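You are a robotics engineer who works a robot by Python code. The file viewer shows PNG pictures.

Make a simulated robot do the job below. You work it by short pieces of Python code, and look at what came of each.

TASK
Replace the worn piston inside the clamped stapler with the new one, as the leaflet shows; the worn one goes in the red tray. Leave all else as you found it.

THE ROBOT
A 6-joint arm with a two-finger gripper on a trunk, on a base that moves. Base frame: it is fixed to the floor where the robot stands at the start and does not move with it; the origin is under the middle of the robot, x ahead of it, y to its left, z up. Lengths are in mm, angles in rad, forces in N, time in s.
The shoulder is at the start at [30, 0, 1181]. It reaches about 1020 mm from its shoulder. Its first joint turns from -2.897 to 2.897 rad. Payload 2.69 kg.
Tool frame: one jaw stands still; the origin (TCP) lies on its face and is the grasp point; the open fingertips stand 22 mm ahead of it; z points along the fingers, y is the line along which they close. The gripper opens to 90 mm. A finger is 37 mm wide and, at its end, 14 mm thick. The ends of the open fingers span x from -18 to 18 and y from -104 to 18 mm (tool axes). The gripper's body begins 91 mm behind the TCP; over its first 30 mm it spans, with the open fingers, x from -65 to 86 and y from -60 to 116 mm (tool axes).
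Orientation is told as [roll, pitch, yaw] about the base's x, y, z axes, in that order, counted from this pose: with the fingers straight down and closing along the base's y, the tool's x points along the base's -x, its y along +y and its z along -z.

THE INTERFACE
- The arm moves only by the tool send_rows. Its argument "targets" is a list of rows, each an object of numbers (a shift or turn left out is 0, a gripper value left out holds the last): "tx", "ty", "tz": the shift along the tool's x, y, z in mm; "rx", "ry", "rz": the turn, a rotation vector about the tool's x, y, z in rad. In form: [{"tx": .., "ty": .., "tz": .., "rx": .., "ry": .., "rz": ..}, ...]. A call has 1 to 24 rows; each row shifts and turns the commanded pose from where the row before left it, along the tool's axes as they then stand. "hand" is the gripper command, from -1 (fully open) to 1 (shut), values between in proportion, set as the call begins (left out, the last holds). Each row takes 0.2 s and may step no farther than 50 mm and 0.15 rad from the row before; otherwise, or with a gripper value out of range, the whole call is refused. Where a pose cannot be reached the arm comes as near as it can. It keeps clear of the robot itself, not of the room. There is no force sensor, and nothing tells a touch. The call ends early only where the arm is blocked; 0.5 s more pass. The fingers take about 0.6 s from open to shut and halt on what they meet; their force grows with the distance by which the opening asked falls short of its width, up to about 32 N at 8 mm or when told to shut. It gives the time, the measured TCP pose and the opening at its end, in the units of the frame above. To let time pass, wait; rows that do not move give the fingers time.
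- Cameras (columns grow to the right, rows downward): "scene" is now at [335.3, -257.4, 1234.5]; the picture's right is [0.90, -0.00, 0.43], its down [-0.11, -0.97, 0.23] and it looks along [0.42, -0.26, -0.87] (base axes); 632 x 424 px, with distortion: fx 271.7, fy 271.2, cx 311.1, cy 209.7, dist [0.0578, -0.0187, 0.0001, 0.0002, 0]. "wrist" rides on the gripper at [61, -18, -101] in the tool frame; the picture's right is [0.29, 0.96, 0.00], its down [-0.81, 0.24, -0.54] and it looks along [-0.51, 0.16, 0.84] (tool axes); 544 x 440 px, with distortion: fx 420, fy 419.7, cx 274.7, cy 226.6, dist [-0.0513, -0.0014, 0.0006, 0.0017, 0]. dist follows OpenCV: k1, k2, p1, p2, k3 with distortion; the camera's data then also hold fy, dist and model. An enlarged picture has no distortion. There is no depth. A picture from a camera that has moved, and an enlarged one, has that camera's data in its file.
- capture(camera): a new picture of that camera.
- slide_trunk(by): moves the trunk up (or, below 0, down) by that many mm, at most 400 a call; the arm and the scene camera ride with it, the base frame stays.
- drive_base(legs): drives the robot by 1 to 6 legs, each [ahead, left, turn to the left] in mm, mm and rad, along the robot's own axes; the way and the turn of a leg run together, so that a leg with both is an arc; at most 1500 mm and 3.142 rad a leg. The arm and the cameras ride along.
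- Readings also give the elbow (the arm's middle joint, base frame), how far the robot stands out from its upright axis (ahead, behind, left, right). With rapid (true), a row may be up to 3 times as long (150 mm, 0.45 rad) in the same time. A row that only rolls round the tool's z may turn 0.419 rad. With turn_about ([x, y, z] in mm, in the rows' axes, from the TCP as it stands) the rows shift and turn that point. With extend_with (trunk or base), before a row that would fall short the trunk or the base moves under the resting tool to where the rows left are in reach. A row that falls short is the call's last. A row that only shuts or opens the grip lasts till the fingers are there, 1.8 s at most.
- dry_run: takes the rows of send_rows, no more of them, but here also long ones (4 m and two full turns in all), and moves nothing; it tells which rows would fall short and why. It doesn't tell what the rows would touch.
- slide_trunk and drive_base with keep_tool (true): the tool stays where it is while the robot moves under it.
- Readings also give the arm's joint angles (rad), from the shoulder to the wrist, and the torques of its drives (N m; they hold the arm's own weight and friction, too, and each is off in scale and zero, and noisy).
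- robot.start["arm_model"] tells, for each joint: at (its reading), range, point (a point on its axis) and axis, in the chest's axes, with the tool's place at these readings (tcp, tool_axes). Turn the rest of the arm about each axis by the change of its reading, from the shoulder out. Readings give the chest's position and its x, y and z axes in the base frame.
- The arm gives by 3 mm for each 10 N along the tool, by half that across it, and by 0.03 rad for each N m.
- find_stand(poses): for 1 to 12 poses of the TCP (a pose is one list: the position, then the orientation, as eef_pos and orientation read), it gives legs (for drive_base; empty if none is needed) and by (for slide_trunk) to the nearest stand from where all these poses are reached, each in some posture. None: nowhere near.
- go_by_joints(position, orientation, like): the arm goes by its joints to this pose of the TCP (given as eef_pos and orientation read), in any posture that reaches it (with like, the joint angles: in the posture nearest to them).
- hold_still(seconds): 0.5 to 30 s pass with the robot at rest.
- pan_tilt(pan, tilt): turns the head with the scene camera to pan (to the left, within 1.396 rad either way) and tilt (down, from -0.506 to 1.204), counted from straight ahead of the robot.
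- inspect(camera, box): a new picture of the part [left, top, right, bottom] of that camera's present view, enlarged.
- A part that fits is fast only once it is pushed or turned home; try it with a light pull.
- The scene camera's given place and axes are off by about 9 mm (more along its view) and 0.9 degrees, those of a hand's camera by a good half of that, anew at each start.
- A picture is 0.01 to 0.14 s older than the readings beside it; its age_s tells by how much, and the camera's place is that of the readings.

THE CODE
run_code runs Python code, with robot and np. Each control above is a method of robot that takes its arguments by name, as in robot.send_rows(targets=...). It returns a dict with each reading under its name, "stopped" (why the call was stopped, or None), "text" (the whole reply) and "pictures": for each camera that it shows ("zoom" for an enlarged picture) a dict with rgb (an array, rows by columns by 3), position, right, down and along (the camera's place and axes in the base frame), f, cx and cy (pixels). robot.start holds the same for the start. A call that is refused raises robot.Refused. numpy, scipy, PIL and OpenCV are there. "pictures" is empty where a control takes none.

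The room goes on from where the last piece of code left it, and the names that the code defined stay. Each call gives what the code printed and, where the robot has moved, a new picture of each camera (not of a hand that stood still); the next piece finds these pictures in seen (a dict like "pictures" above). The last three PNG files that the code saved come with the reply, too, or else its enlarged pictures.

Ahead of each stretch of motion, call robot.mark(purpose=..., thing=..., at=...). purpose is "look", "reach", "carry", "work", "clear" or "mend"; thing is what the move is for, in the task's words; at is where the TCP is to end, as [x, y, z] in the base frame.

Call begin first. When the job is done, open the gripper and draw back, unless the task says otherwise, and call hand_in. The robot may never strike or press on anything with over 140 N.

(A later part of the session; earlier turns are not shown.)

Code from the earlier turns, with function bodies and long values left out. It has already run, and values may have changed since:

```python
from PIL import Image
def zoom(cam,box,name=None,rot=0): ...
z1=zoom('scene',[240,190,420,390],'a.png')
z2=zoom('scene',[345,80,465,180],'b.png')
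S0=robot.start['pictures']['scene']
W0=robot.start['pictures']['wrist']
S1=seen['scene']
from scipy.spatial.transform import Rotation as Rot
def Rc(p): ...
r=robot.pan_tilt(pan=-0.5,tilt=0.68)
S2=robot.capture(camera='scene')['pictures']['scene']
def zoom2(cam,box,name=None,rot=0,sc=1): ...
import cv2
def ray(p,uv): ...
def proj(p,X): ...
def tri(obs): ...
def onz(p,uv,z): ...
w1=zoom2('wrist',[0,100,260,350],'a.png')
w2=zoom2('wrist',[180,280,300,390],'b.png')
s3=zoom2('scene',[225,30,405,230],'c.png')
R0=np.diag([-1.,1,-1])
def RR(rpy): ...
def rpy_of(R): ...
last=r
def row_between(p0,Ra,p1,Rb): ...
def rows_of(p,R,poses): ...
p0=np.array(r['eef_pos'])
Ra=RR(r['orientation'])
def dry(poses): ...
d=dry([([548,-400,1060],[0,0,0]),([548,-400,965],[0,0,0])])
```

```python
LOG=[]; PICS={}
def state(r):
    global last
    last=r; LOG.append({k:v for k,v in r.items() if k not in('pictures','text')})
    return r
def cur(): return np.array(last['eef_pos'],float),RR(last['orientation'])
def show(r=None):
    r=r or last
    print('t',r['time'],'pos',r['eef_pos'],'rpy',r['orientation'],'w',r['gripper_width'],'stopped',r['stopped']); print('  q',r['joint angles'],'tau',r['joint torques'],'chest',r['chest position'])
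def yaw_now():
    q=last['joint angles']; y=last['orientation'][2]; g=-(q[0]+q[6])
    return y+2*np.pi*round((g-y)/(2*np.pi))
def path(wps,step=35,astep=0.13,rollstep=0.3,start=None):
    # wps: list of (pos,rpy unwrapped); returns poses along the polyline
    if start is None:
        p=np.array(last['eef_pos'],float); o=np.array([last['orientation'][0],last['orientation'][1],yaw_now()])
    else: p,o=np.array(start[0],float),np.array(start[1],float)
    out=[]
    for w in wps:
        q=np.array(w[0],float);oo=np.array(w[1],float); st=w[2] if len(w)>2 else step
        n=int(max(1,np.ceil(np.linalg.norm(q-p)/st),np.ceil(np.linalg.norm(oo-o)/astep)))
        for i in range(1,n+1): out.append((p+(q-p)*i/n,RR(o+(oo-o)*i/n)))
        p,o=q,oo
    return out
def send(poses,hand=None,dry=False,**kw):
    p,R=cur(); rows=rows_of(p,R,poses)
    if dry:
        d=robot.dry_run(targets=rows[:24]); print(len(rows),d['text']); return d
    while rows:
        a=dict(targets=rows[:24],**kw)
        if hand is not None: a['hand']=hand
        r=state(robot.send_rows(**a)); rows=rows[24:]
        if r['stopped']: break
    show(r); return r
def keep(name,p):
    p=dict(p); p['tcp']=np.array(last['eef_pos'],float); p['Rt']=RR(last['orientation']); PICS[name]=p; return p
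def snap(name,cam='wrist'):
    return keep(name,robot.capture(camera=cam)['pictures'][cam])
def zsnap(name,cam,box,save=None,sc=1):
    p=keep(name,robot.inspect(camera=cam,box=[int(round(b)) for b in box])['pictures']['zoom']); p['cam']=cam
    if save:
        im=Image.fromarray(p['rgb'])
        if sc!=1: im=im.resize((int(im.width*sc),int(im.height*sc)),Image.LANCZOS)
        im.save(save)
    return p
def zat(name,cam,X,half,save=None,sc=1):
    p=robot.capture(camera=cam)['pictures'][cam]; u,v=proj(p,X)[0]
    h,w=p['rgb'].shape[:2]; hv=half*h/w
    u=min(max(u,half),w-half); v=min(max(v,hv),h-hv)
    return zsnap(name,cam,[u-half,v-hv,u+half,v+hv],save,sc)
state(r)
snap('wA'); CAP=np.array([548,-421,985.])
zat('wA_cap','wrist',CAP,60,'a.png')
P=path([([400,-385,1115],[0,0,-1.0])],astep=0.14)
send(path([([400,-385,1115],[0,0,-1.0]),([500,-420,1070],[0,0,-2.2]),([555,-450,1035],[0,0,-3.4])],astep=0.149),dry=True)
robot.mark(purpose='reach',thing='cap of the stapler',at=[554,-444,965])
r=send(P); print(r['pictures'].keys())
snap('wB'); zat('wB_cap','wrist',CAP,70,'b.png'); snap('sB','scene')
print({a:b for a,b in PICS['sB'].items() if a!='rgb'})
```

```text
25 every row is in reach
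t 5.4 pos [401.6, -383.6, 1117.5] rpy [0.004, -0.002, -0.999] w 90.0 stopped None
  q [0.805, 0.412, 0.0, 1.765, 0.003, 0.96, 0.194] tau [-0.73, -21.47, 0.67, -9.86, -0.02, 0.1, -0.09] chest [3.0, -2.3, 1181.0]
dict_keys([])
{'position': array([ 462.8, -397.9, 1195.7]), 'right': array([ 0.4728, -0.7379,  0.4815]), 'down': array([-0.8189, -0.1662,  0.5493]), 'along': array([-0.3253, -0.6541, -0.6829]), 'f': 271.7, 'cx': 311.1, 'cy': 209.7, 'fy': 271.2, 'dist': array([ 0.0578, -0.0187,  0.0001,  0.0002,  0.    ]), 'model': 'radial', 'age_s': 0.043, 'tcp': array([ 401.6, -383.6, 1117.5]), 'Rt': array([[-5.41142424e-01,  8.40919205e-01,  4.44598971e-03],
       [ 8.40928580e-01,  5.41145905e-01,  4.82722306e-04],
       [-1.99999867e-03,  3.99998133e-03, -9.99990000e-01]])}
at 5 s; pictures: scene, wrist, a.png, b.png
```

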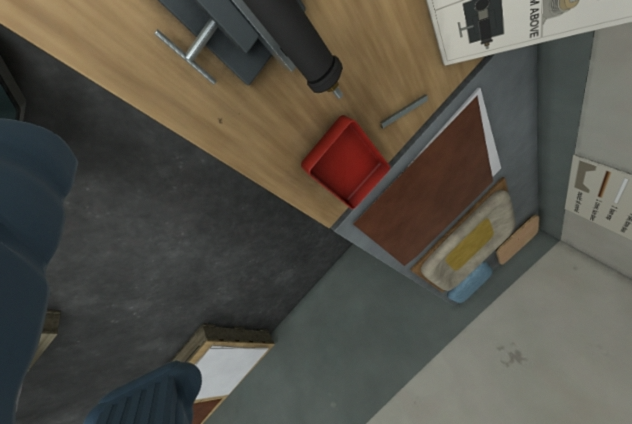

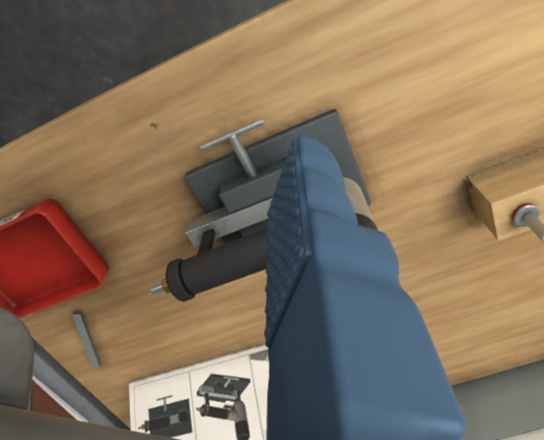

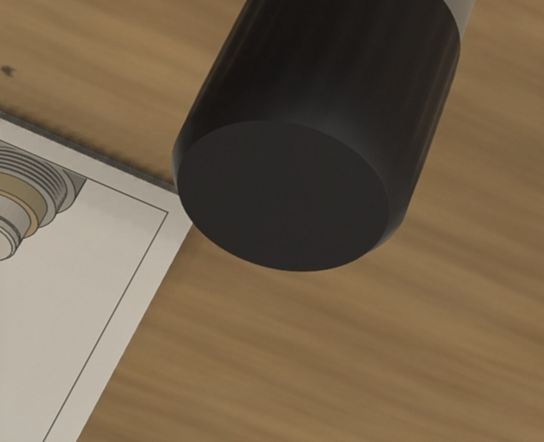

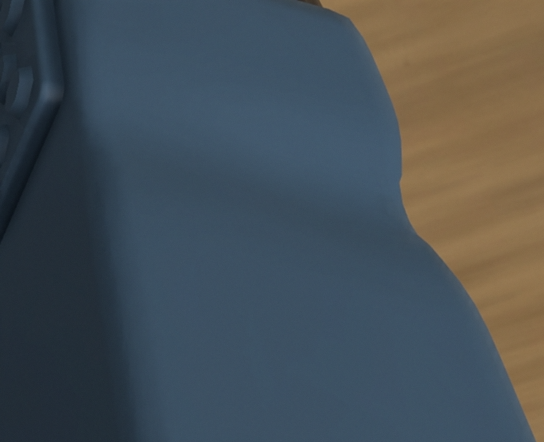

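```python
print({a:b for a,b in PICS['wA'].items() if a!='rgb'})
print({a:b for a,b in PICS['wB'].items() if a!='rgb'})
VIEWS={}
def tiles(tag,cam='wrist',n=2):
    snap(tag+'_full',cam)
    W,H=(544,440) if cam=='wrist' else (632,424)
    names=[]
    for i in range(n):
        for j in range(n):
            nm=f'{tag}_{i}{j}'; zsnap(nm,cam,[W*i/n,H*j/n,W*(i+1)/n,H*(j+1)/n]); names.append(nm)
    VIEWS[tag]=names
tiles('wB'); tiles('sB','scene')
def mosaic(tag,fn):
    ims=[PICS[n]['rgb'] for n in VIEWS[tag]]
    Image.fromarray(np.hstack([np.vstack(ims[:2]),np.vstack(ims[2:])])).save(fn)
mosaic('wB','a.png')
r=send(path([([572,-430,1075],[0,0,-2.2])],astep=0.14))
tiles('wC'); tiles('sC','scene'); mosaic('wC','b.png'); zat('wC_cap','wrist',CAP,90,'c.png')
```

```text
{'position': array([ 229.5, -363.8, 1267.9]), 'right': array([-0.2885,  0.9575,  0.0021]), 'down': array([0.8099, 0.2429, 0.5339]), 'along': array([ 0.5108,  0.1557, -0.8455]), 'f': 420.0, 'cx': 274.7, 'cy': 226.6, 'fy': 419.7, 'dist': array([-0.0513, -0.0014,  0.0006,  0.0017,  0.    ]), 'model': 'radial', 'age_s': 0.05, 'tcp': array([ 289. , -345.2, 1165.4]), 'Rt': array([[-9.99997500e-01,  9.99999833e-04, -1.99999767e-03],
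       [ 9.99997833e-04,  9.99999500e-01,  1.99999833e-06],
       [ 1.99999867e-03,  0.00000000e+00, -9.99998000e-01]])}
{'position': array([ 353.1, -342. , 1217.8]), 'right': array([0.6487, 0.761 , 0.0022]), 'down': array([ 0.6406, -0.5477,  0.5383]), 'along': array([ 0.4108, -0.3477, -0.8427]), 'f': 420.0, 'cx': 274.7, 'cy': 226.6, 'fy': 419.7, 'dist': array([-0.0513, -0.0014,  0.0006,  0.0017,  0.    ]), 'model': 'radial', 'age_s': 0.035, 'tcp': array([ 401.6, -383.6, 1117.5]), 'Rt': array([[-5.41142424e-01,  8.40919205e-01,  4.44598971e-03],
       [ 8.40928580e-01,  5.41145905e-01,  4.82722306e-04],
       [-1.99999867e-03,  3.99998133e-03, -9.99990000e-01]])}
t 7.7 pos [571.5, -430.3, 1073.7] rpy [-0.004, 0.0, -2.203] w 90.0 stopped None
  q [0.672, 0.834, 0.0, 1.138, -0.002, 1.169, 1.532] tau [-0.12, -30.26, 0.84, -10.56, 0.13, 0.11, -0.14] chest [3.5, -2.7, 1180.5]
at 8 s; pictures: scene, wrist, a.png, b.png, c.png
```

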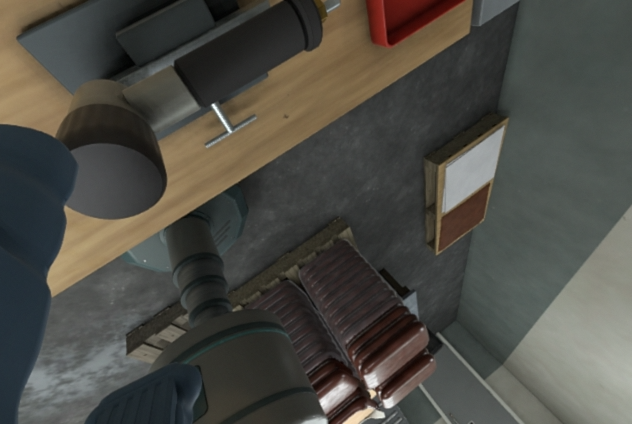

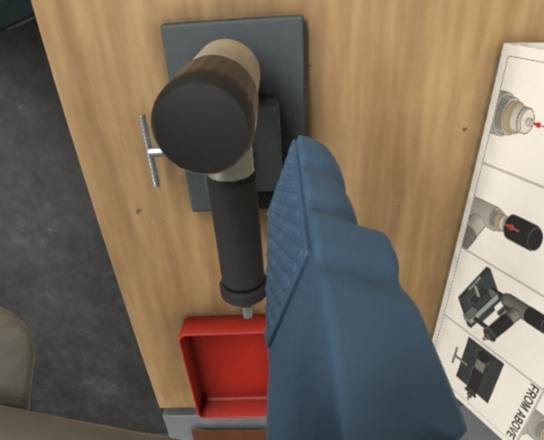

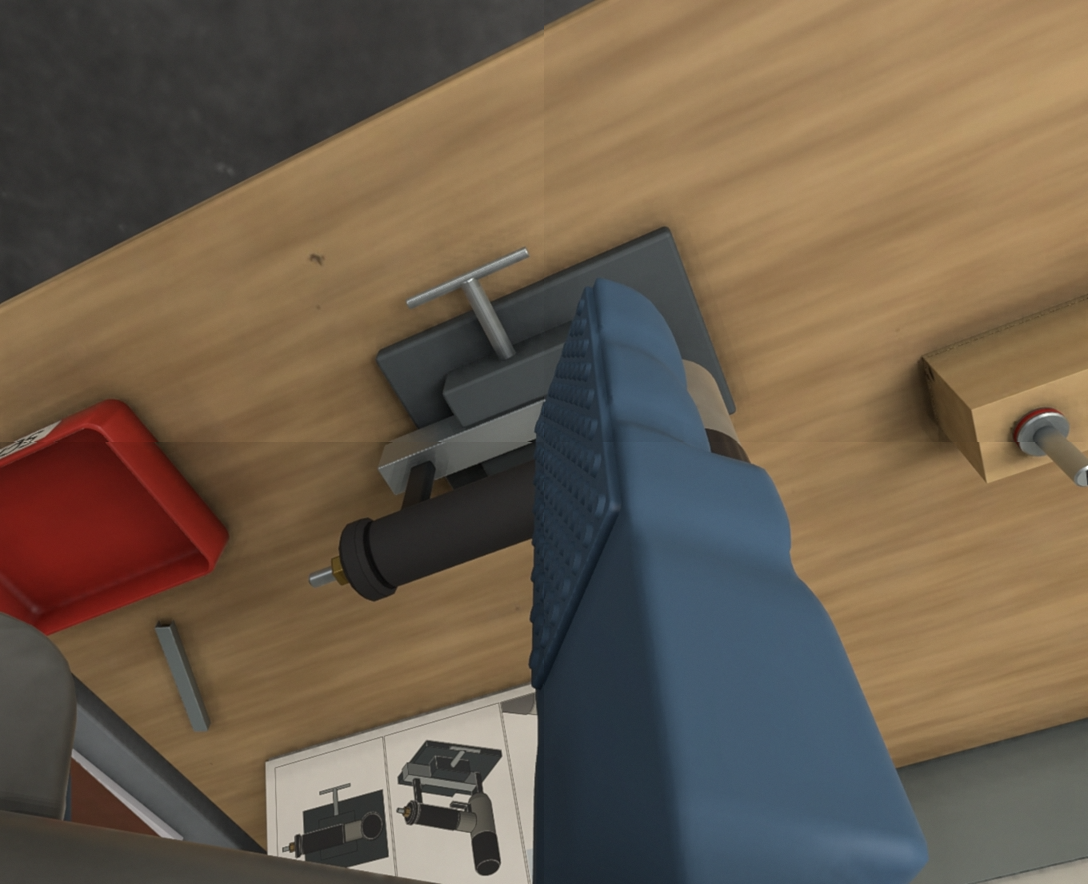

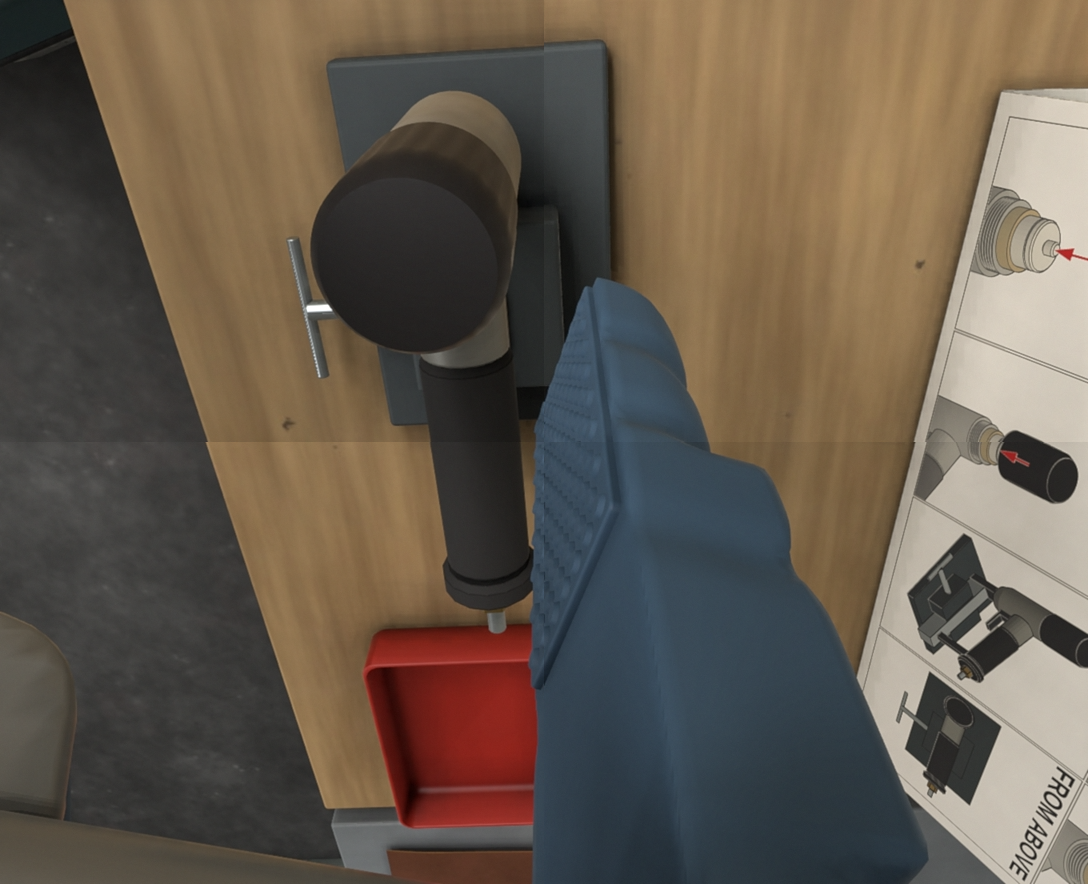

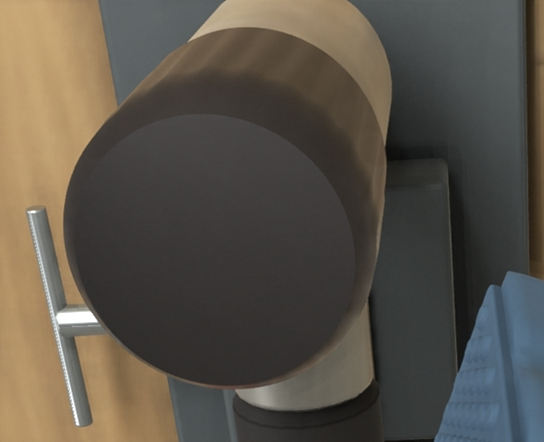

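```python
from scipy.optimize import least_squares
from scipy import ndimage as ndi
for n,p in [('w1',w1),('w2',w2)]:
    q=dict(p); q['tcp']=PICS['wA']['tcp']; q['Rt']=PICS['wA']['Rt']; PICS[n]=q
def mo(tag,uv):
    H,W=PICS[VIEWS[tag][0]]['rgb'].shape[:2]
    i=int(uv[0]>=W); j=int(uv[1]>=H); return (f'{tag}_{i}{j}',(uv[0]-i*W,uv[1]-j*H))
HE={'wrist':np.zeros(6),'scene':np.zeros(6)}
def corr(p,he,dp=None):
    q=dict(p); R=Rc(p); u,_,vt=np.linalg.svd(R); R=u@vt
    pos=np.array(p['position'])+R@he[:3]; R=R@Rot.from_rotvec(he[3:]).as_matrix()
    if dp is not None:
        D=Rot.from_rotvec(dp[3:]).as_matrix(); pos=p['tcp']+D@(pos-p['tcp'])+dp[:3]; R=D@R
    q['position']=pos; q['right'],q['down'],q['along']=R.T; return q
def C(name):
    p=PICS[name]; cam=p.get('cam','scene' if name[0] in 'sS' else 'wrist'); return corr(p,HE[cam])
OBS={
 'knot1':[('wA',(90.5,70)),mo('wB',(317,259)),mo('wC',(288,424))],
 'knot2':[('w1',(129,336)),('wA_cap',(8,71)),mo('wC',(920,264))],
 'T1':[('w1',(309,101)),mo('wB',(527,252)),mo('wC',(293,239))],
 'T2':[('w1',(209,47)),mo('wB',(408,303)),mo('wC',(323,376))],
 'vnl':[('w1',(385,165)),mo('wB',(669,229)),mo('wC',(328,62))],
 'vnr':[('w1',(151,35)),mo('wB',(377,358)),mo('wC',(391,424))],
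 'btnr':[('w2',(214,177)),mo('wB',(971,409))],
 'btfr':[('w2',(146,261)),mo('wB',(987,481))],
 'bbnr':[('w2',(229,53)),mo('wB',(921,358))],
 'ptop':[('w2',(241,357)),mo('wB',(1088,474))],
 'leafin':[('wA_cap',(167,212)),mo('wC',(1009,117))],
}
for k,o in OBS.items(): print(k,tri([(C(n),uv) for n,uv in o]))
print(tri([(C('wA_cap'),(283,196)),(C('wC_cap'),(216,250))]))
```

```text
knot1 (array([ 381.2, -531.8,  792.2]), [2.4, 1.4, 1.9])
knot2 (array([ 715.2, -552.8,  797.2]), [0.1, 0.5, 0.4])
T1 (array([ 446.2, -435.8,  819.7]), [2.3, 1.2, 1.9])
T2 (array([ 426.7, -501.4,  820.9]), [1.5, 0.5, 1.6])
vnl (array([ 489.6, -377.4,  800.1]), [1.7, 1.6, 1.8])
vnr (array([ 439.6, -545.4,  802.7]), [3.5, 2.7, 2.2])
btnr (array([ 645.8, -308.7,  859.6]), [0.8, 0.8])
btfr (array([ 686. , -322.5,  865.7]), [0.3, 0.3])
bbnr (array([ 650.2, -309.3,  791.7]), [1.4, 1.4])
ptop (array([ 668. , -288.6,  912.5]), [0.2, 0.2])
leafin (array([ 752.9, -493.7,  809.6]), [0.5, 0.5])
(array([ 538.4, -420.6,  987.1]), [0.6, 0.6])
at 8 s; pictures: none, as the robot has not moved
```

```python
def circ(c,r,n=72):
    a=np.linspace(0,2*np.pi,n,endpoint=False); return np.c_[c[0]+r*np.cos(a),c[1]+r*np.sin(a),np.full(n,c[2])]
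def edge_pts(name,curve,rng=6,minmag=2.0,sig=1.2,sign=0,closed=True,chan=None):
    # curve: Nx2 pixel guess; returns refined points along normals
    g=PICS[name]['rgb'].astype(float)
    g=g.mean(2) if chan is None else g@np.array(chan,float)
    g=ndi.gaussian_filter(g,sig); H,W=g.shape; out=[]
    t=(np.roll(curve,-1,0)-np.roll(curve,1,0)) if closed else np.gradient(curve,axis=0)
    t/=np.linalg.norm(t,axis=1)[:,None]; nn=np.c_[t[:,1],-t[:,0]]
    if closed and np.mean(np.sum(nn*(curve-curve.mean(0)),1))<0: nn=-nn
    s=np.arange(-rng,rng+.01,.25)
    for c,n,tt in zip(curve,nn,t):
        P=c+s[:,None]*n
        if P.min()<3 or P[:,0].max()>W-4 or P[:,1].max()>H-4: continue
        v=np.mean([ndi.map_coordinates(g,[P[:,1]+k*tt[1],P[:,0]+k*tt[0]],order=3 if False else 1) for k in(-2,-1,0,1,2)],0)
        d=ndi.gaussian_filter1d(v,2,order=1,mode='nearest')*4
        d=np.abs(d) if sign==0 else d*sign
        i=np.argmax(d)
        if d[i]<minmag or i<2 or i>len(s)-3: continue
        off=0.5*(d[i-1]-d[i+1])/(d[i-1]-2*d[i]+d[i+1]-1e-9)
        out.append(c+(s[i]+off*.25)*n)
    return np.array(out)
def draw(name,curves=(),pts=(),fn='a.png',sc=2,cam=None):
    im=cv2.resize(PICS[name]['rgb'],None,fx=sc,fy=sc,interpolation=cv2.INTER_CUBIC).copy()
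    cols=[(0,255,0),(255,0,255),(0,255,255),(255,255,0),(255,128,0)]
    for i,c in enumerate(curves):
        for u in c:
            if abs(u).max()<1e4: cv2.circle(im,(int(round((u[0]+.5)*sc-.5)),int(round((u[1]+.5)*sc-.5))),1,cols[i%5],-1)
    for u in pts: cv2.circle(im,(int(round((u[0]+.5)*sc-.5)),int(round((u[1]+.5)*sc-.5))),2,(255,0,0),-1)
    if fn: Image.fromarray(im).save(fn)
    return im
def ell(pts,n=72):
    (cx,cy),(a,b),th=cv2.fitEllipse(np.array(pts,np.float32)); t=np.linspace(0,2*np.pi,n,endpoint=False); th=np.radians(th)
    return np.c_[cx+a/2*np.cos(t)*np.cos(th)-b/2*np.sin(t)*np.sin(th),cy+a/2*np.cos(t)*np.sin(th)+b/2*np.sin(t)*np.cos(th)]
eA=edge_pts('wA_cap',ell([(177,180),(205,133),(262,120),(340,143),(389,210),(365,254),(303,271),(215,241)]),rng=4,minmag=0.4)
eC=edge_pts('wC_cap',ell([(76,230),(110,150),(197,114),(300,157),(355,265),(325,347),(230,386),(120,338)]),rng=4,minmag=0.4)
draw('wA_cap',pts=eA,fn='a.png'); draw('wC_cap',pts=eC,fn='b.png')
zat('sC_cap','scene',[538,-420,987],75,'c.png',1.5)
```

```text
at 8 s; pictures: a.png, b.png, c.png
```

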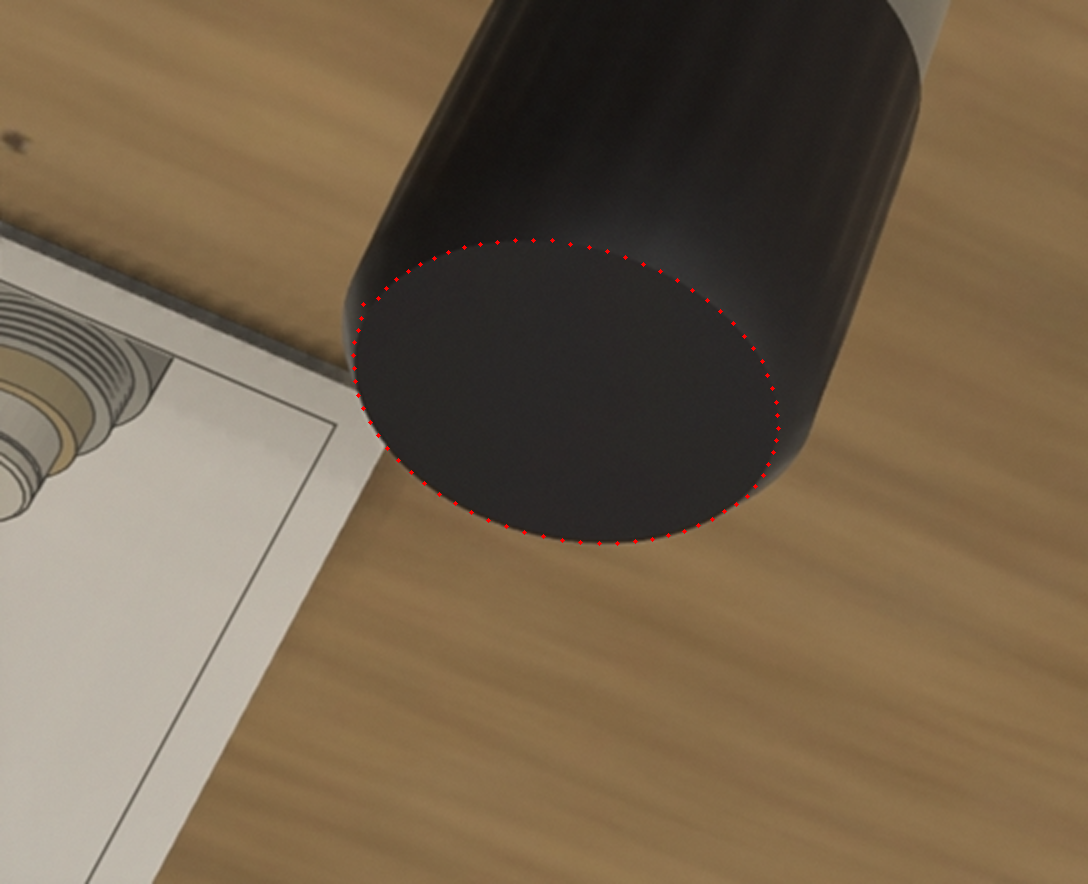

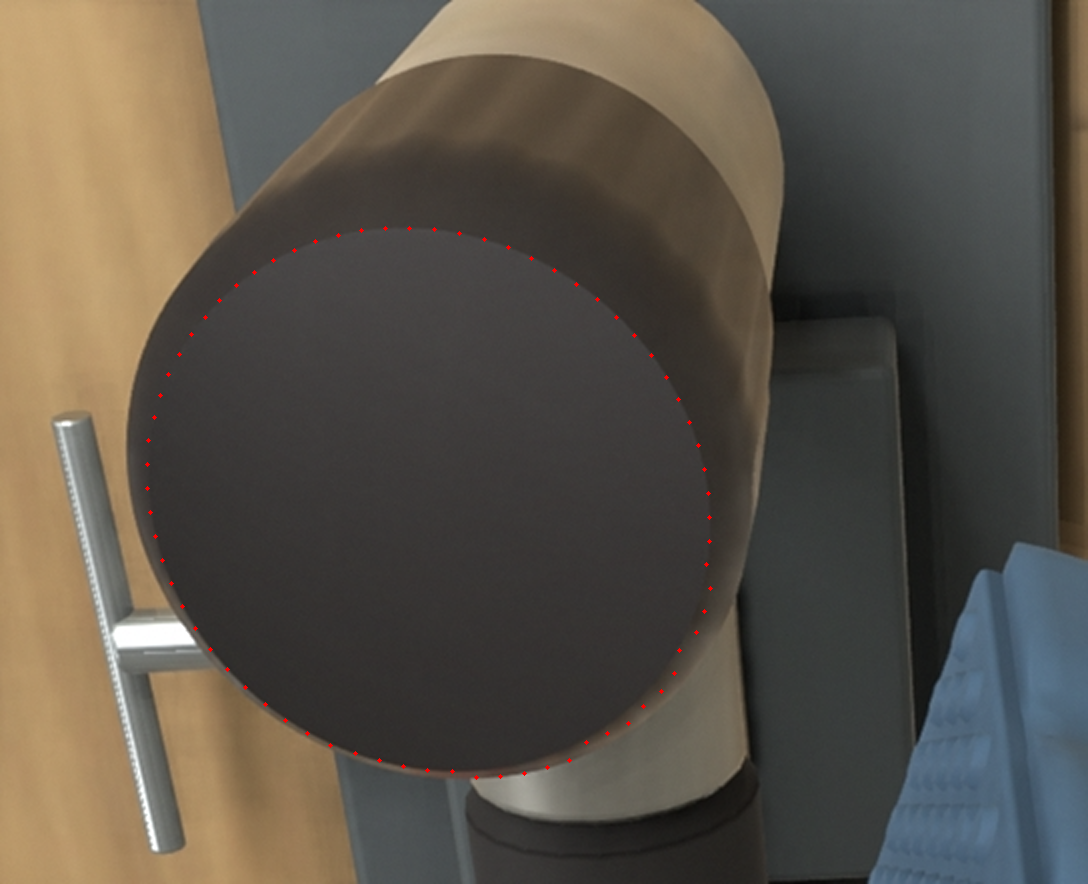

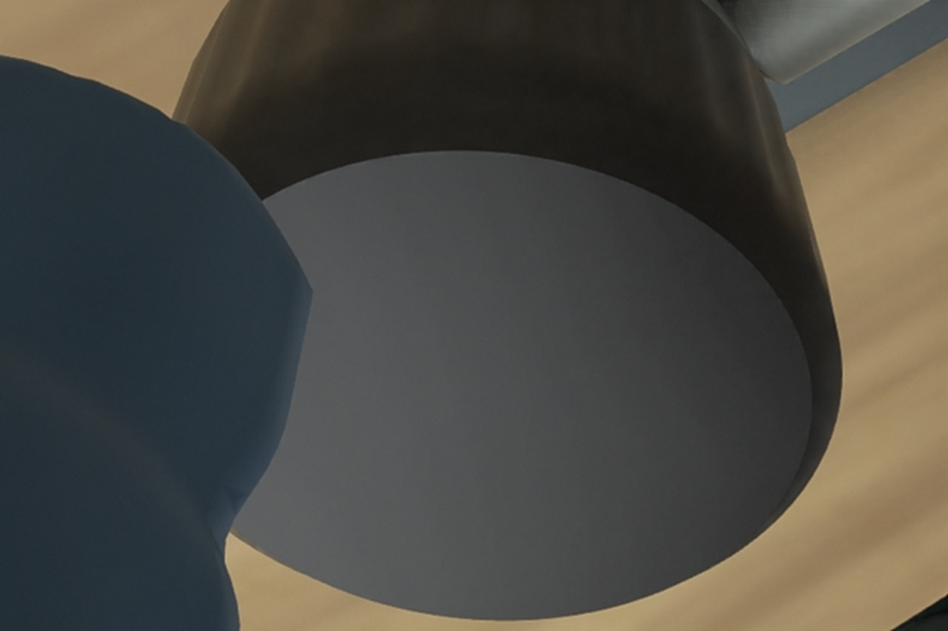

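```python
def fastproj(p,X):
    c=(np.atleast_2d(X)-p['position'])@Rc(p); x=c[:,0]/c[:,2]; y=c[:,1]/c[:,2]
    if 'dist' in p:
        k1,k2,p1,p2,k3=p['dist']; r2=x*x+y*y; k=1+k1*r2+k2*r2*r2
        x,y=x*k+2*p1*x*y+p2*(r2+2*x*x),y*k+p1*(r2+2*y*y)+2*p2*x*y
    return np.c_[p['f']*x+p['cx'],p.get('fy',p['f'])*y+p['cy']]
def ndir(p,uv):
    uv=np.atleast_2d(np.array(uv,float))
    K=np.array([[p['f'],0,p['cx']],[0,p.get('fy',p['f']),p['cy']],[0,0,1]])
    n=cv2.undistortPointsIter(uv[:,None,:],K,np.array(p.get('dist',np.zeros(5)),float),None,None,(3,50,1e-9))[:,0]
    return np.c_[n,np.ones(len(n))]
def camof(name): return PICS[name].get('cam','scene' if name[0] in 'sS' else 'wrist')
def stopkey(name): return tuple(np.round(PICS[name]['tcp'],1))
CIR={'captop':[('wA_cap',eA),('wC_cap',eC)]}; CIR0={'captop':[538.4,-420.6,987,22]}
PAIRS=[]  # (nameA,uvA Nx2,nameB,uvB Nx2, W Nx2x2) matches on table plane
DP={}; ZT=793.
def BA(verbose=True,sp=0.25,sr=0.0012,useobs=True):
    global ZT
    names=set()
    for o in OBS.values(): names|={n for n,_ in o}
    for o in CIR.values(): names|={n for n,_ in o}
    for a in PAIRS: names|={a[0],a[2]}
    names=sorted(names); stops=sorted({stopkey(n) for n in names})
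    pk=list(OBS); ck=list(CIR)
    x0=np.r_[HE['wrist'],HE['scene'],ZT,np.zeros(6*len(stops)),np.concatenate([tri([(C(n),uv) for n,uv in OBS[k]])[0] for k in pk]),np.concatenate([CIR0[k] for k in ck])].astype(float)
    io=13; ip=io+6*len(stops); ic=ip+3*len(pk)
    ND={k:[ndir(PICS[n],e) for n,e in CIR[k]] for k in ck}
    NP=[(ndir(PICS[a[0]],a[1]),ndir(PICS[a[2]],a[3])) for a in PAIRS]
    def hit(c,d,z):
        v=d@Rc(c).T; return c['position'][:2]+v[:,:2]*((z-c['position'][2])/v[:,2])[:,None]
    def res(x,parts=False):
        cams={}
        for n in names:
            i=stops.index(stopkey(n)); cams[n]=corr(PICS[n],x[:6] if camof(n)=='wrist' else x[6:12],x[io+6*i:io+6*i+6])
        out={'prior':np.r_[x[:3]/3.5,x[3:6]/0.006,x[6:9]/6,x[9:12]/0.01,(x[io:ip].reshape(-1,6)/np.array([sp]*3+[sr]*3)).ravel()]}
        for j,k in enumerate(pk):
            out[k]=np.concatenate([(fastproj(cams[n],x[ip+3*j:ip+3*j+3])[0]-uv)/(1.2 if 'dist' not in PICS[n] else 0.8) for n,uv in OBS[k]])
        for j,k in enumerate(ck):
            c=x[ic+4*j:ic+4*j+4]
            for (n,e),d in zip(CIR[k],ND[k]):
                h=hit(cams[n],d,c[2]); dist=np.linalg.norm(c[:3]-cams[n]['position'])
                out[k+n]=(np.linalg.norm(h-c[:2],axis=1)-c[3])/(dist/PICS[n]['f']*1.0*np.sqrt(len(e)/8))
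        for j,(a,(da,db)) in enumerate(zip(PAIRS,NP)):
            dd=hit(cams[a[0]],da,x[12])-hit(cams[a[2]],db,x[12]); out['pair%s-%s'%(a[0],a[2])]=np.einsum('nij,nj->ni',a[4],dd).ravel()
        return out if parts else np.concatenate(list(out.values()))
    s=least_squares(res,x0,loss='soft_l1',f_scale=1.5,x_scale='jac',max_nfev=40); x=s.x
    sd=np.sqrt(np.diag(np.linalg.pinv(s.jac.T@s.jac)))
    HE['wrist']=x[:6].copy();HE['scene']=x[6:12].copy(); ZT=x[12]
    for i,k in enumerate(stops): DP[k]=x[io+6*i:io+6*i+6].copy()
    for j,k in enumerate(ck): CIR0[k]=x[ic+4*j:ic+4*j+4].copy()
    np.set_printoptions(suppress=True,precision=4,linewidth=160)
    print('wrist',x[:6],'+-',sd[:6]);print('scene',x[6:12],'+-',sd[6:12]); print('ZT',x[12],sd[12])
    for j,k in enumerate(ck): print(k,x[ic+4*j:ic+4*j+4].round(2),sd[ic+4*j:ic+4*j+4].round(2))
    if verbose:
        for j,k in enumerate(pk): print(k,x[ip+3*j:ip+3*j+3].round(1))
        for k in stops: print(k,DP[k])
        print({k:round(float(np.sqrt(np.mean(v**2))),2) for k,v in res(x,True).items()})
BA()
```

```text
code16:47: RuntimeWarning: invalid value encountered in sqrt
  sd=np.sqrt(np.diag(np.linalg.pinv(s.jac.T@s.jac)))
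wrist [-3.8016  0.3336  0.075   0.0058  0.005  -0.0024] +- [1.5938 2.3186 3.0757 0.0024 0.0034 0.0043]
scene [-0. -0.  0.  0. -0.  0.] +- [6.   6.   6.   0.01 0.01 0.01]
ZT 1494.0148101581829 nan
captop [ 535.69 -420.68  988.28   21.68] [1.06 0.78 3.84 0.19]
knot1 [ 379.6 -532.1  791. ]
knot2 [ 715.7 -552.6  793.2]
T1 [ 444.2 -435.9  818.9]
T2 [ 424.9 -501.5  819.6]
vnl [ 487.3 -377.   799.3]
vnr [ 438.2 -545.1  802. ]
btnr [ 641.4 -308.9  860.2]
btfr [ 683.2 -322.4  864.5]
bbnr [ 645.7 -309.   792.2]
ptop [ 665.5 -288.8  911.2]
leafin [ 754.2 -493.3  804.6]
(np.float64(289.0), np.float64(-345.2), np.float64(1165.4)) [ 0.0715  0.0139  0.0258 -0.     -0.0005  0.0017]
(np.float64(401.6), np.float64(-383.6), np.float64(1117.5)) [-0.1066  0.021  -0.0528  0.0006  0.001  -0.0005]
(np.float64(571.5), np.float64(-430.3), np.float64(1073.7)) [ 0.0324 -0.0351  0.0267 -0.0005 -0.0003 -0.0006]
{'prior': 0.49, 'knot1': 0.22, 'knot2': 0.41, 'T1': 0.3, 'T2': 0.57, 'vnl': 0.48, 'vnr': 1.29, 'btnr': 0.2, 'btfr': 0.36, 'bbnr': 0.7, 'ptop': 0.49, 'leafin': 0.37, 'captopwA_cap': 0.17, 'captopwC_cap': 0.51}
at 8 s; pictures: none, as the robot has not moved
```

```python
ZT=792.
def ytool(yaw): return np.array([-np.sin(yaw),np.cos(yaw),0])
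def xtool(yaw): return np.array([-np.cos(yaw),-np.sin(yaw),0])
CAP=CIR0['captop'][:3].copy()
Y0=-3.5
t=CAP+31*ytool(Y0); t[2]=1032
mid=CAP+34*ytool(-2.85); mid[2]=1052
r=send(path([(mid,[0,0,-2.85]),(t,[0,0,Y0])],astep=0.14))
tiles('wD'); tiles('sD','scene'); mosaic('wD','a.png'); zat('wD_cap','wrist',CAP,130,'b.png'); mosaic('sD','c.png')
```

```text
t 10.1 pos [523.1, -448.2, 1032.4] rpy [-0.002, 0.002, 2.787] w 90.0 stopped None
  q [0.738, 0.808, 0.0, 1.307, 0.002, 1.021, 2.756] tau [-0.06, -28.81, 0.61, -10.8, -0.02, 0.13, -0.16] chest [3.1, -2.8, 1180.5]
at 10 s; pictures: scene, wrist, a.png, b.png, c.png
```

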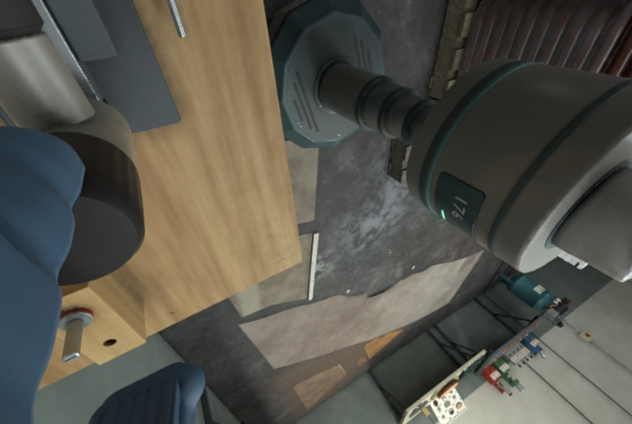

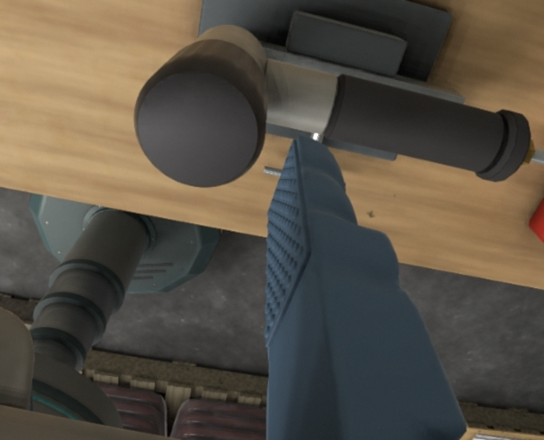

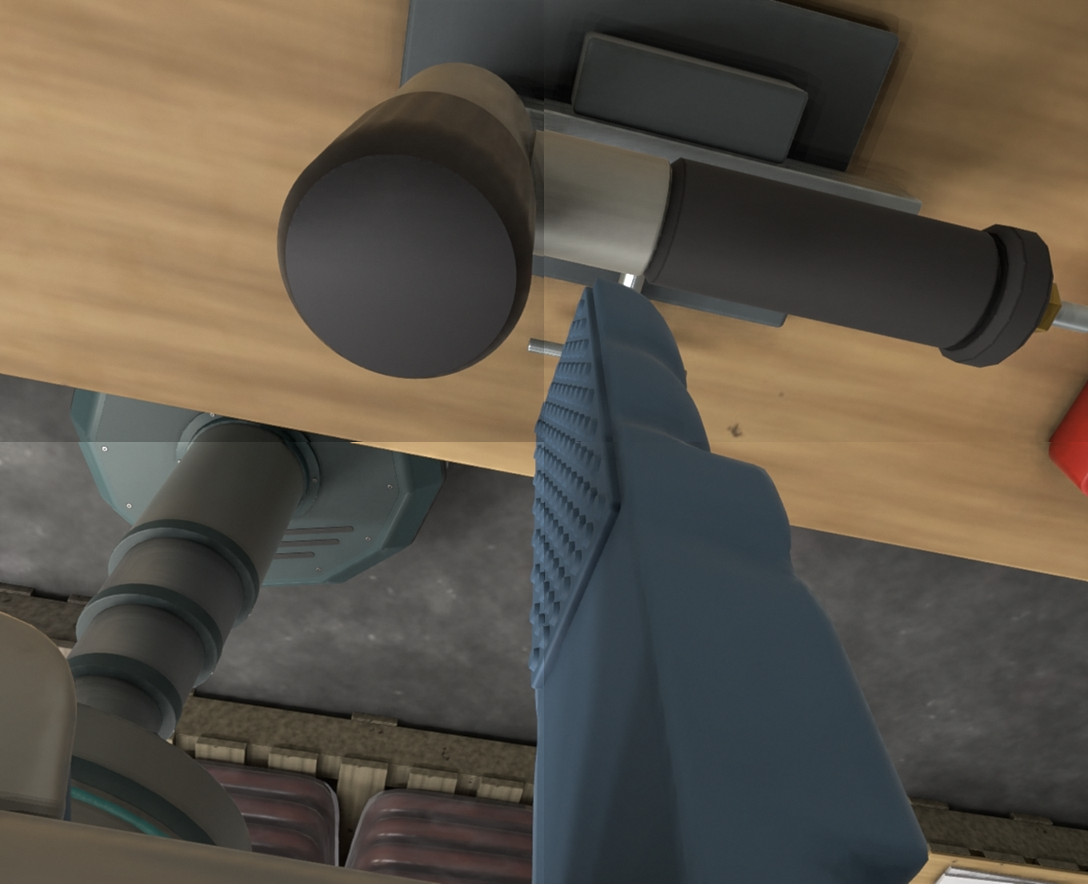

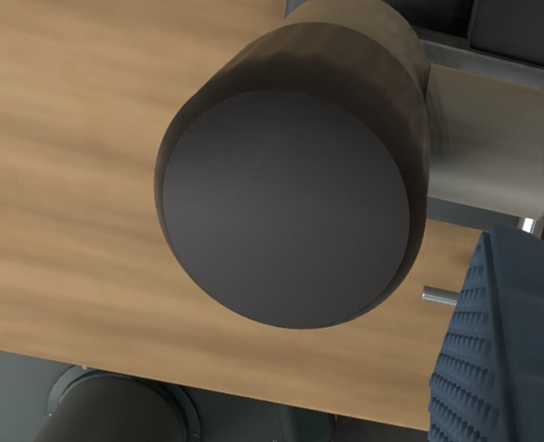

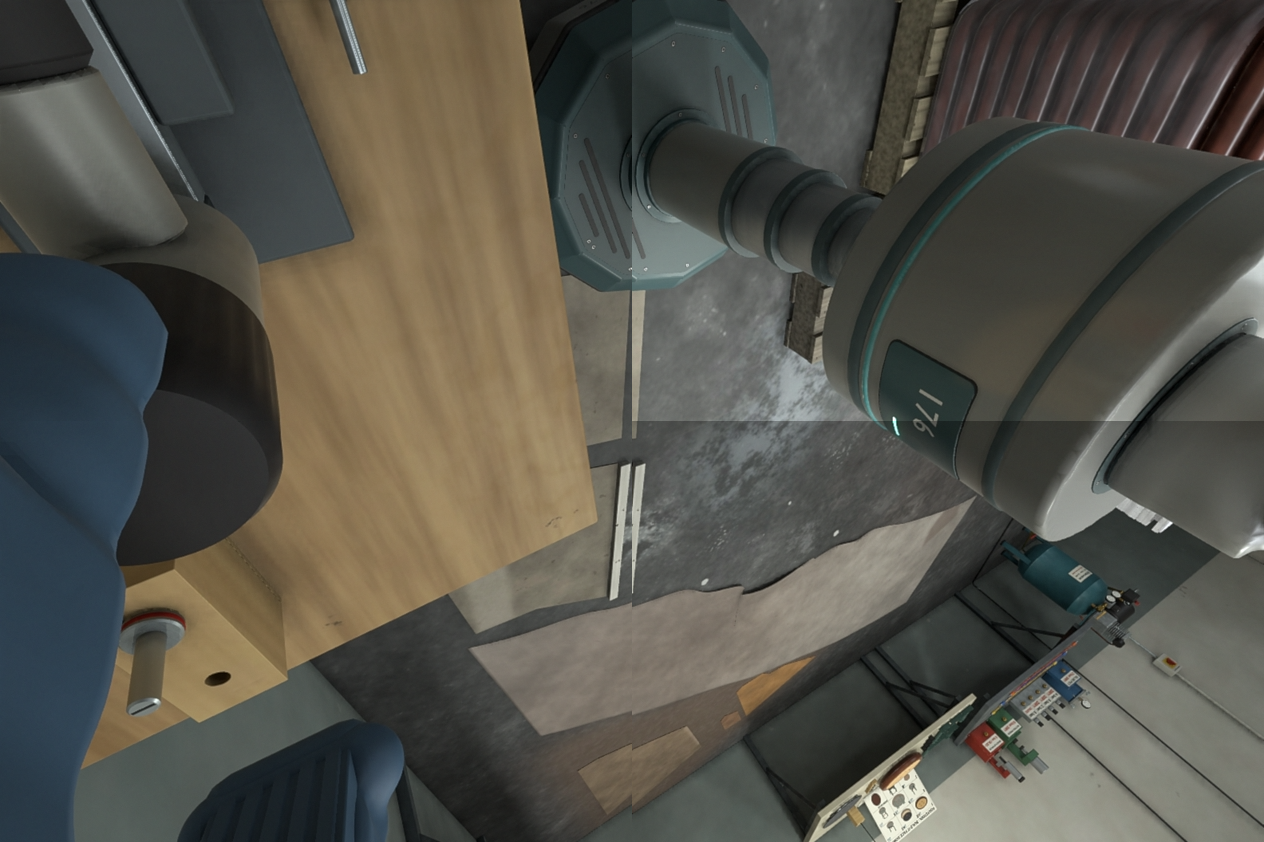

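```python
def fit_edges(name,c,r,rng=10,minmag=0.5,mask=None,n=72,**kw):
    cur_=fastproj(C(name),circ(c,r,n)); e=edge_pts(name,cur_,rng=rng,minmag=minmag,**kw)
    if mask is not None: e=e[mask(e)]
    return e
eD=edge_pts('wD_cap',ell([(163,195),(195,122),(274,90),(360,122),(409,220),(380,298),(302,328),(205,287)]),rng=4,minmag=0.4)
eSC=edge_pts('sC_cap',ell(np.array([(262,201),(350,164),(460,150),(620,182),(760,275),(811,400),(770,525),(660,592),(505,620),(330,585),(235,533)])/1.5),rng=4,minmag=0.5); eSC=eSC[eSC[:,0]>215]
CIR['captop']=[('wA_cap',eA),('wC_cap',eC[(eC[:,1]<300)|(eC[:,0]<200)]),('wD_cap',eD),('sC_cap',eSC)]
OBS['knot1'].append(mo('wD',(736,431))); OBS['T1'].append(mo('wD',(529,346)))
OBS['knot1b']=[mo('wB',(318,307)),mo('wC',(335,447)),mo('wD',(781,394))]
for n,p in [('S0',S0),('sz1',z1),('sz2',z2),('ss3',s3),('S2',S2)]:
    q=dict(p); q['tcp']=PICS['wA']['tcp']; q['Rt']=PICS['wA']['Rt']; q['cam']='scene'; PICS[n]=q
OBS['knot1']+= [('sz1',(99.5,242)),('ss3',(96.5,282)),('sB_full',(220,121)),('sC_full',(286,117))]
OBS['T1']+=[('sz1',(183,127)),('ss3',(166,154)),mo('sD',(360,73))]
OBS['T2']+=[('sz1',(163,211)),('ss3',(156,248))]
OBS['ptop']+=[('sz2',(392,305)),mo('sD',(143,708))]
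OBS['btnr']+=[('sz2',(239,358))]; OBS['btfr']+=[('sz2',(326,385))]; OBS['bbnr']+=[('sz2',(143,347))]
OBS['hole']=[('sz2',(345,153)),mo('sD',(218,678))]
OBS['btnl']=[('sz2',(323,57)),mo('sD',(287,679))]
OBS['btfl']=[('sz2',(408,100)),mo('sD',(199,722))]
del OBS['vnr'],OBS['vnl']
def ortho(name,z,x0=200,x1=950,y0=-900,y1=0,res=0.6):
    p=C(name); xs=np.arange(x0,x1,res); ys=np.arange(y0,y1,res); X,Y=np.meshgrid(xs,ys)
    P=np.c_[X.ravel(),Y.ravel(),np.full(X.size,z)]; uv=fastproj(p,P); dep=(P-p['position'])@p['along']
    uv[dep<20]=-100; uv=np.clip(uv,-100,2000).astype(np.float32).reshape(X.shape+(2,))
    im=cv2.remap(p['rgb'],uv[...,0],uv[...,1],cv2.INTER_LINEAR,borderValue=0); return im,xs,ys
BA(); ZT=792.
draw('wD_cap',pts=eD,fn='a.png'); draw('sC_cap',pts=eSC,fn='b.png',sc=1.5)
print([ (k,v['tcp']) for k,v in PICS.items() if k.endswith('full')])
```

```text
wrist [ -1.8996   8.7917 -14.2788   0.0059   0.0031   0.0003] +- [0.4807 1.3305 1.788  0.0015 0.0015 0.0019]
scene [ 1.6148  1.6285 -2.0647 -0.0016 -0.012   0.0121] +- [1.1766 1.3614 1.4866 0.002  0.0018 0.0022]
ZT -890.9493776640466 9.823792490160701e-08
captop [ 537.03 -420.86 1002.59   21.86] [0.32 0.28 2.3  0.09]
knot1 [ 379.3 -532.   804.9]
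knot2 [ 718.5 -554.8  805.5]
T1 [ 444.8 -434.6  834.2]
T2 [ 425.3 -501.7  833. ]
btnr [ 649.4 -307.7  868.1]
btfr [ 695.2 -321.4  869.6]
bbnr [ 649.8 -308.3  803.2]
ptop [ 677.9 -286.1  916.9]
leafin [ 757.8 -495.1  816.9]
knot1b [ 398.8 -552.7  805.2]
hole [ 694.3 -229.1  871.5]
btnl [ 679.4 -194.3  871.5]
btfl [ 725.7 -208.3  871.8]
(np.float64(289.0), np.float64(-345.2), np.float64(1165.4)) [ 0.0555 -0.0728  0.0491  0.0001 -0.0007  0.0011]
(np.float64(401.6), np.float64(-383.6), np.float64(1117.5)) [-0.0789 -0.0188 -0.0153  0.0001  0.0006 -0.0007]
(np.float64(523.1), np.float64(-448.2), np.float64(1032.4)) [-0.1815  0.0235 -0.0062 -0.0005 -0.0004  0.0002]
(np.float64(571.5), np.float64(-430.3), np.float64(1073.7)) [ 0.2137  0.0678 -0.0273 -0.     -0.0002 -0.001 ]
{'prior': 0.94, 'knot1': 0.65, 'knot2': 0.37, 'T1': 1.77, 'T2': 0.33, 'btnr': 0.1, 'btfr': 0.46, 'bbnr': 0.61, 'ptop': 0.94, 'leafin': 0.33, 'knot1b': 0.14, 'hole': 0.05, 'btnl': 0.08, 'btfl': 0.35, 'captopwA_cap': 0.18, 'captopwC_cap': 0.25, 'captopwD_cap': 0.47, 'captopsC_cap': 0.49}
[('wB_full', array([ 401.6, -383.6, 1117.5])), ('sB_full', array([ 401.6, -383.6, 1117.5])), ('wC_full', array([ 571.5, -430.3, 1073.7])), ('sC_full', array([ 571.5, -430.3, 1073.7])), ('wD_full', array([ 523.1, -448.2, 1032.4])), ('sD_full', array([ 523.1, -448.2, 1032.4]))]
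at 10 s; pictures: a.png, b.png
```

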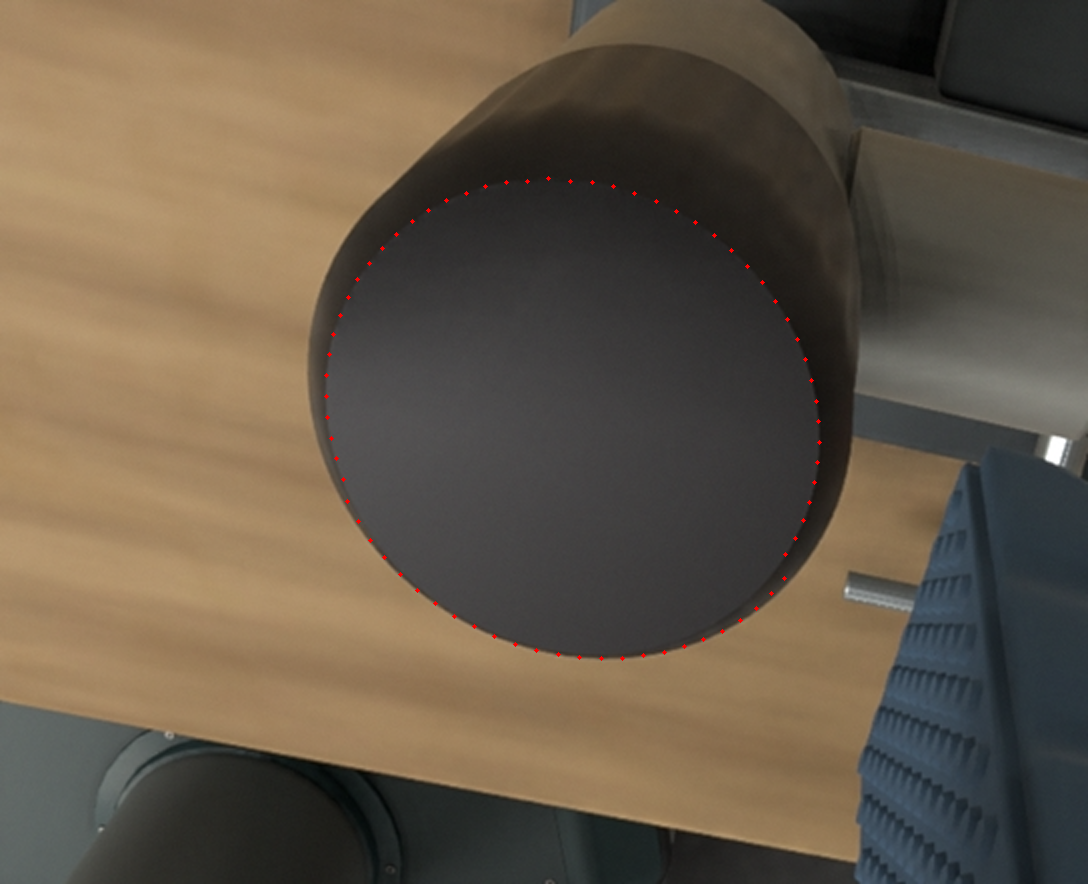

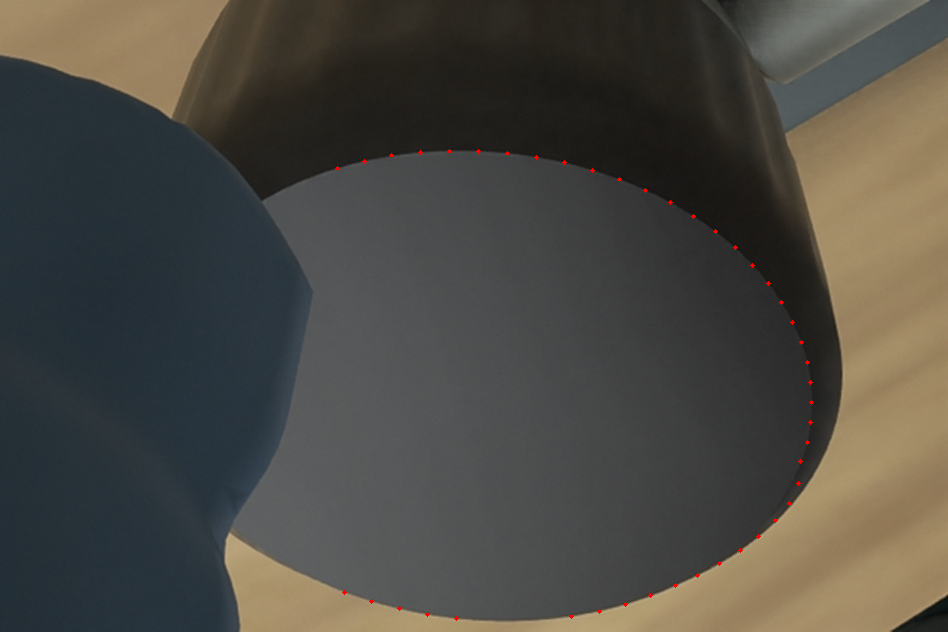

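```python
def toolpose(name):
    p=PICS[name]; return p['tcp'],p['Rt']
def t2w(name,X):
    t,R=toolpose(name); return t+np.atleast_2d(X)@R.T
zsnap('wD_tip','wrist',[230,120,380,240],'a.png',2)
zsnap('wD_pad','wrist',[190,120,430,360],'b.png',2)
zsnap('sD_tip','scene',[0,110,180,290],'c.png',2)
for n in ['wD_full','sD_full']:
    p=PICS[n]; t,R=toolpose(n); print(n,R.T@(p['position']-t),(R.T@Rc(p)).T)
    q=C(n); print('corr',R.T@(q['position']-t))
```

```text
wD_full [  62.0836  -17.6739 -100.2409] [[ 0.2873  0.9578 -0.0027]
 [-0.8076  0.2406 -0.5384]
 [-0.515   0.1569  0.8427]]
corr [  61.792   -19.6177 -117.0016]
sD_full [-45.9231  44.7352 -78.4816] [[-0.8767 -0.0004 -0.4809]
 [ 0.3024 -0.778  -0.5507]
 [-0.3739 -0.6284  0.6822]]
corr [-46.0745  44.7651 -81.5637]
at 10 s; pictures: a.png, b.png, c.png
```

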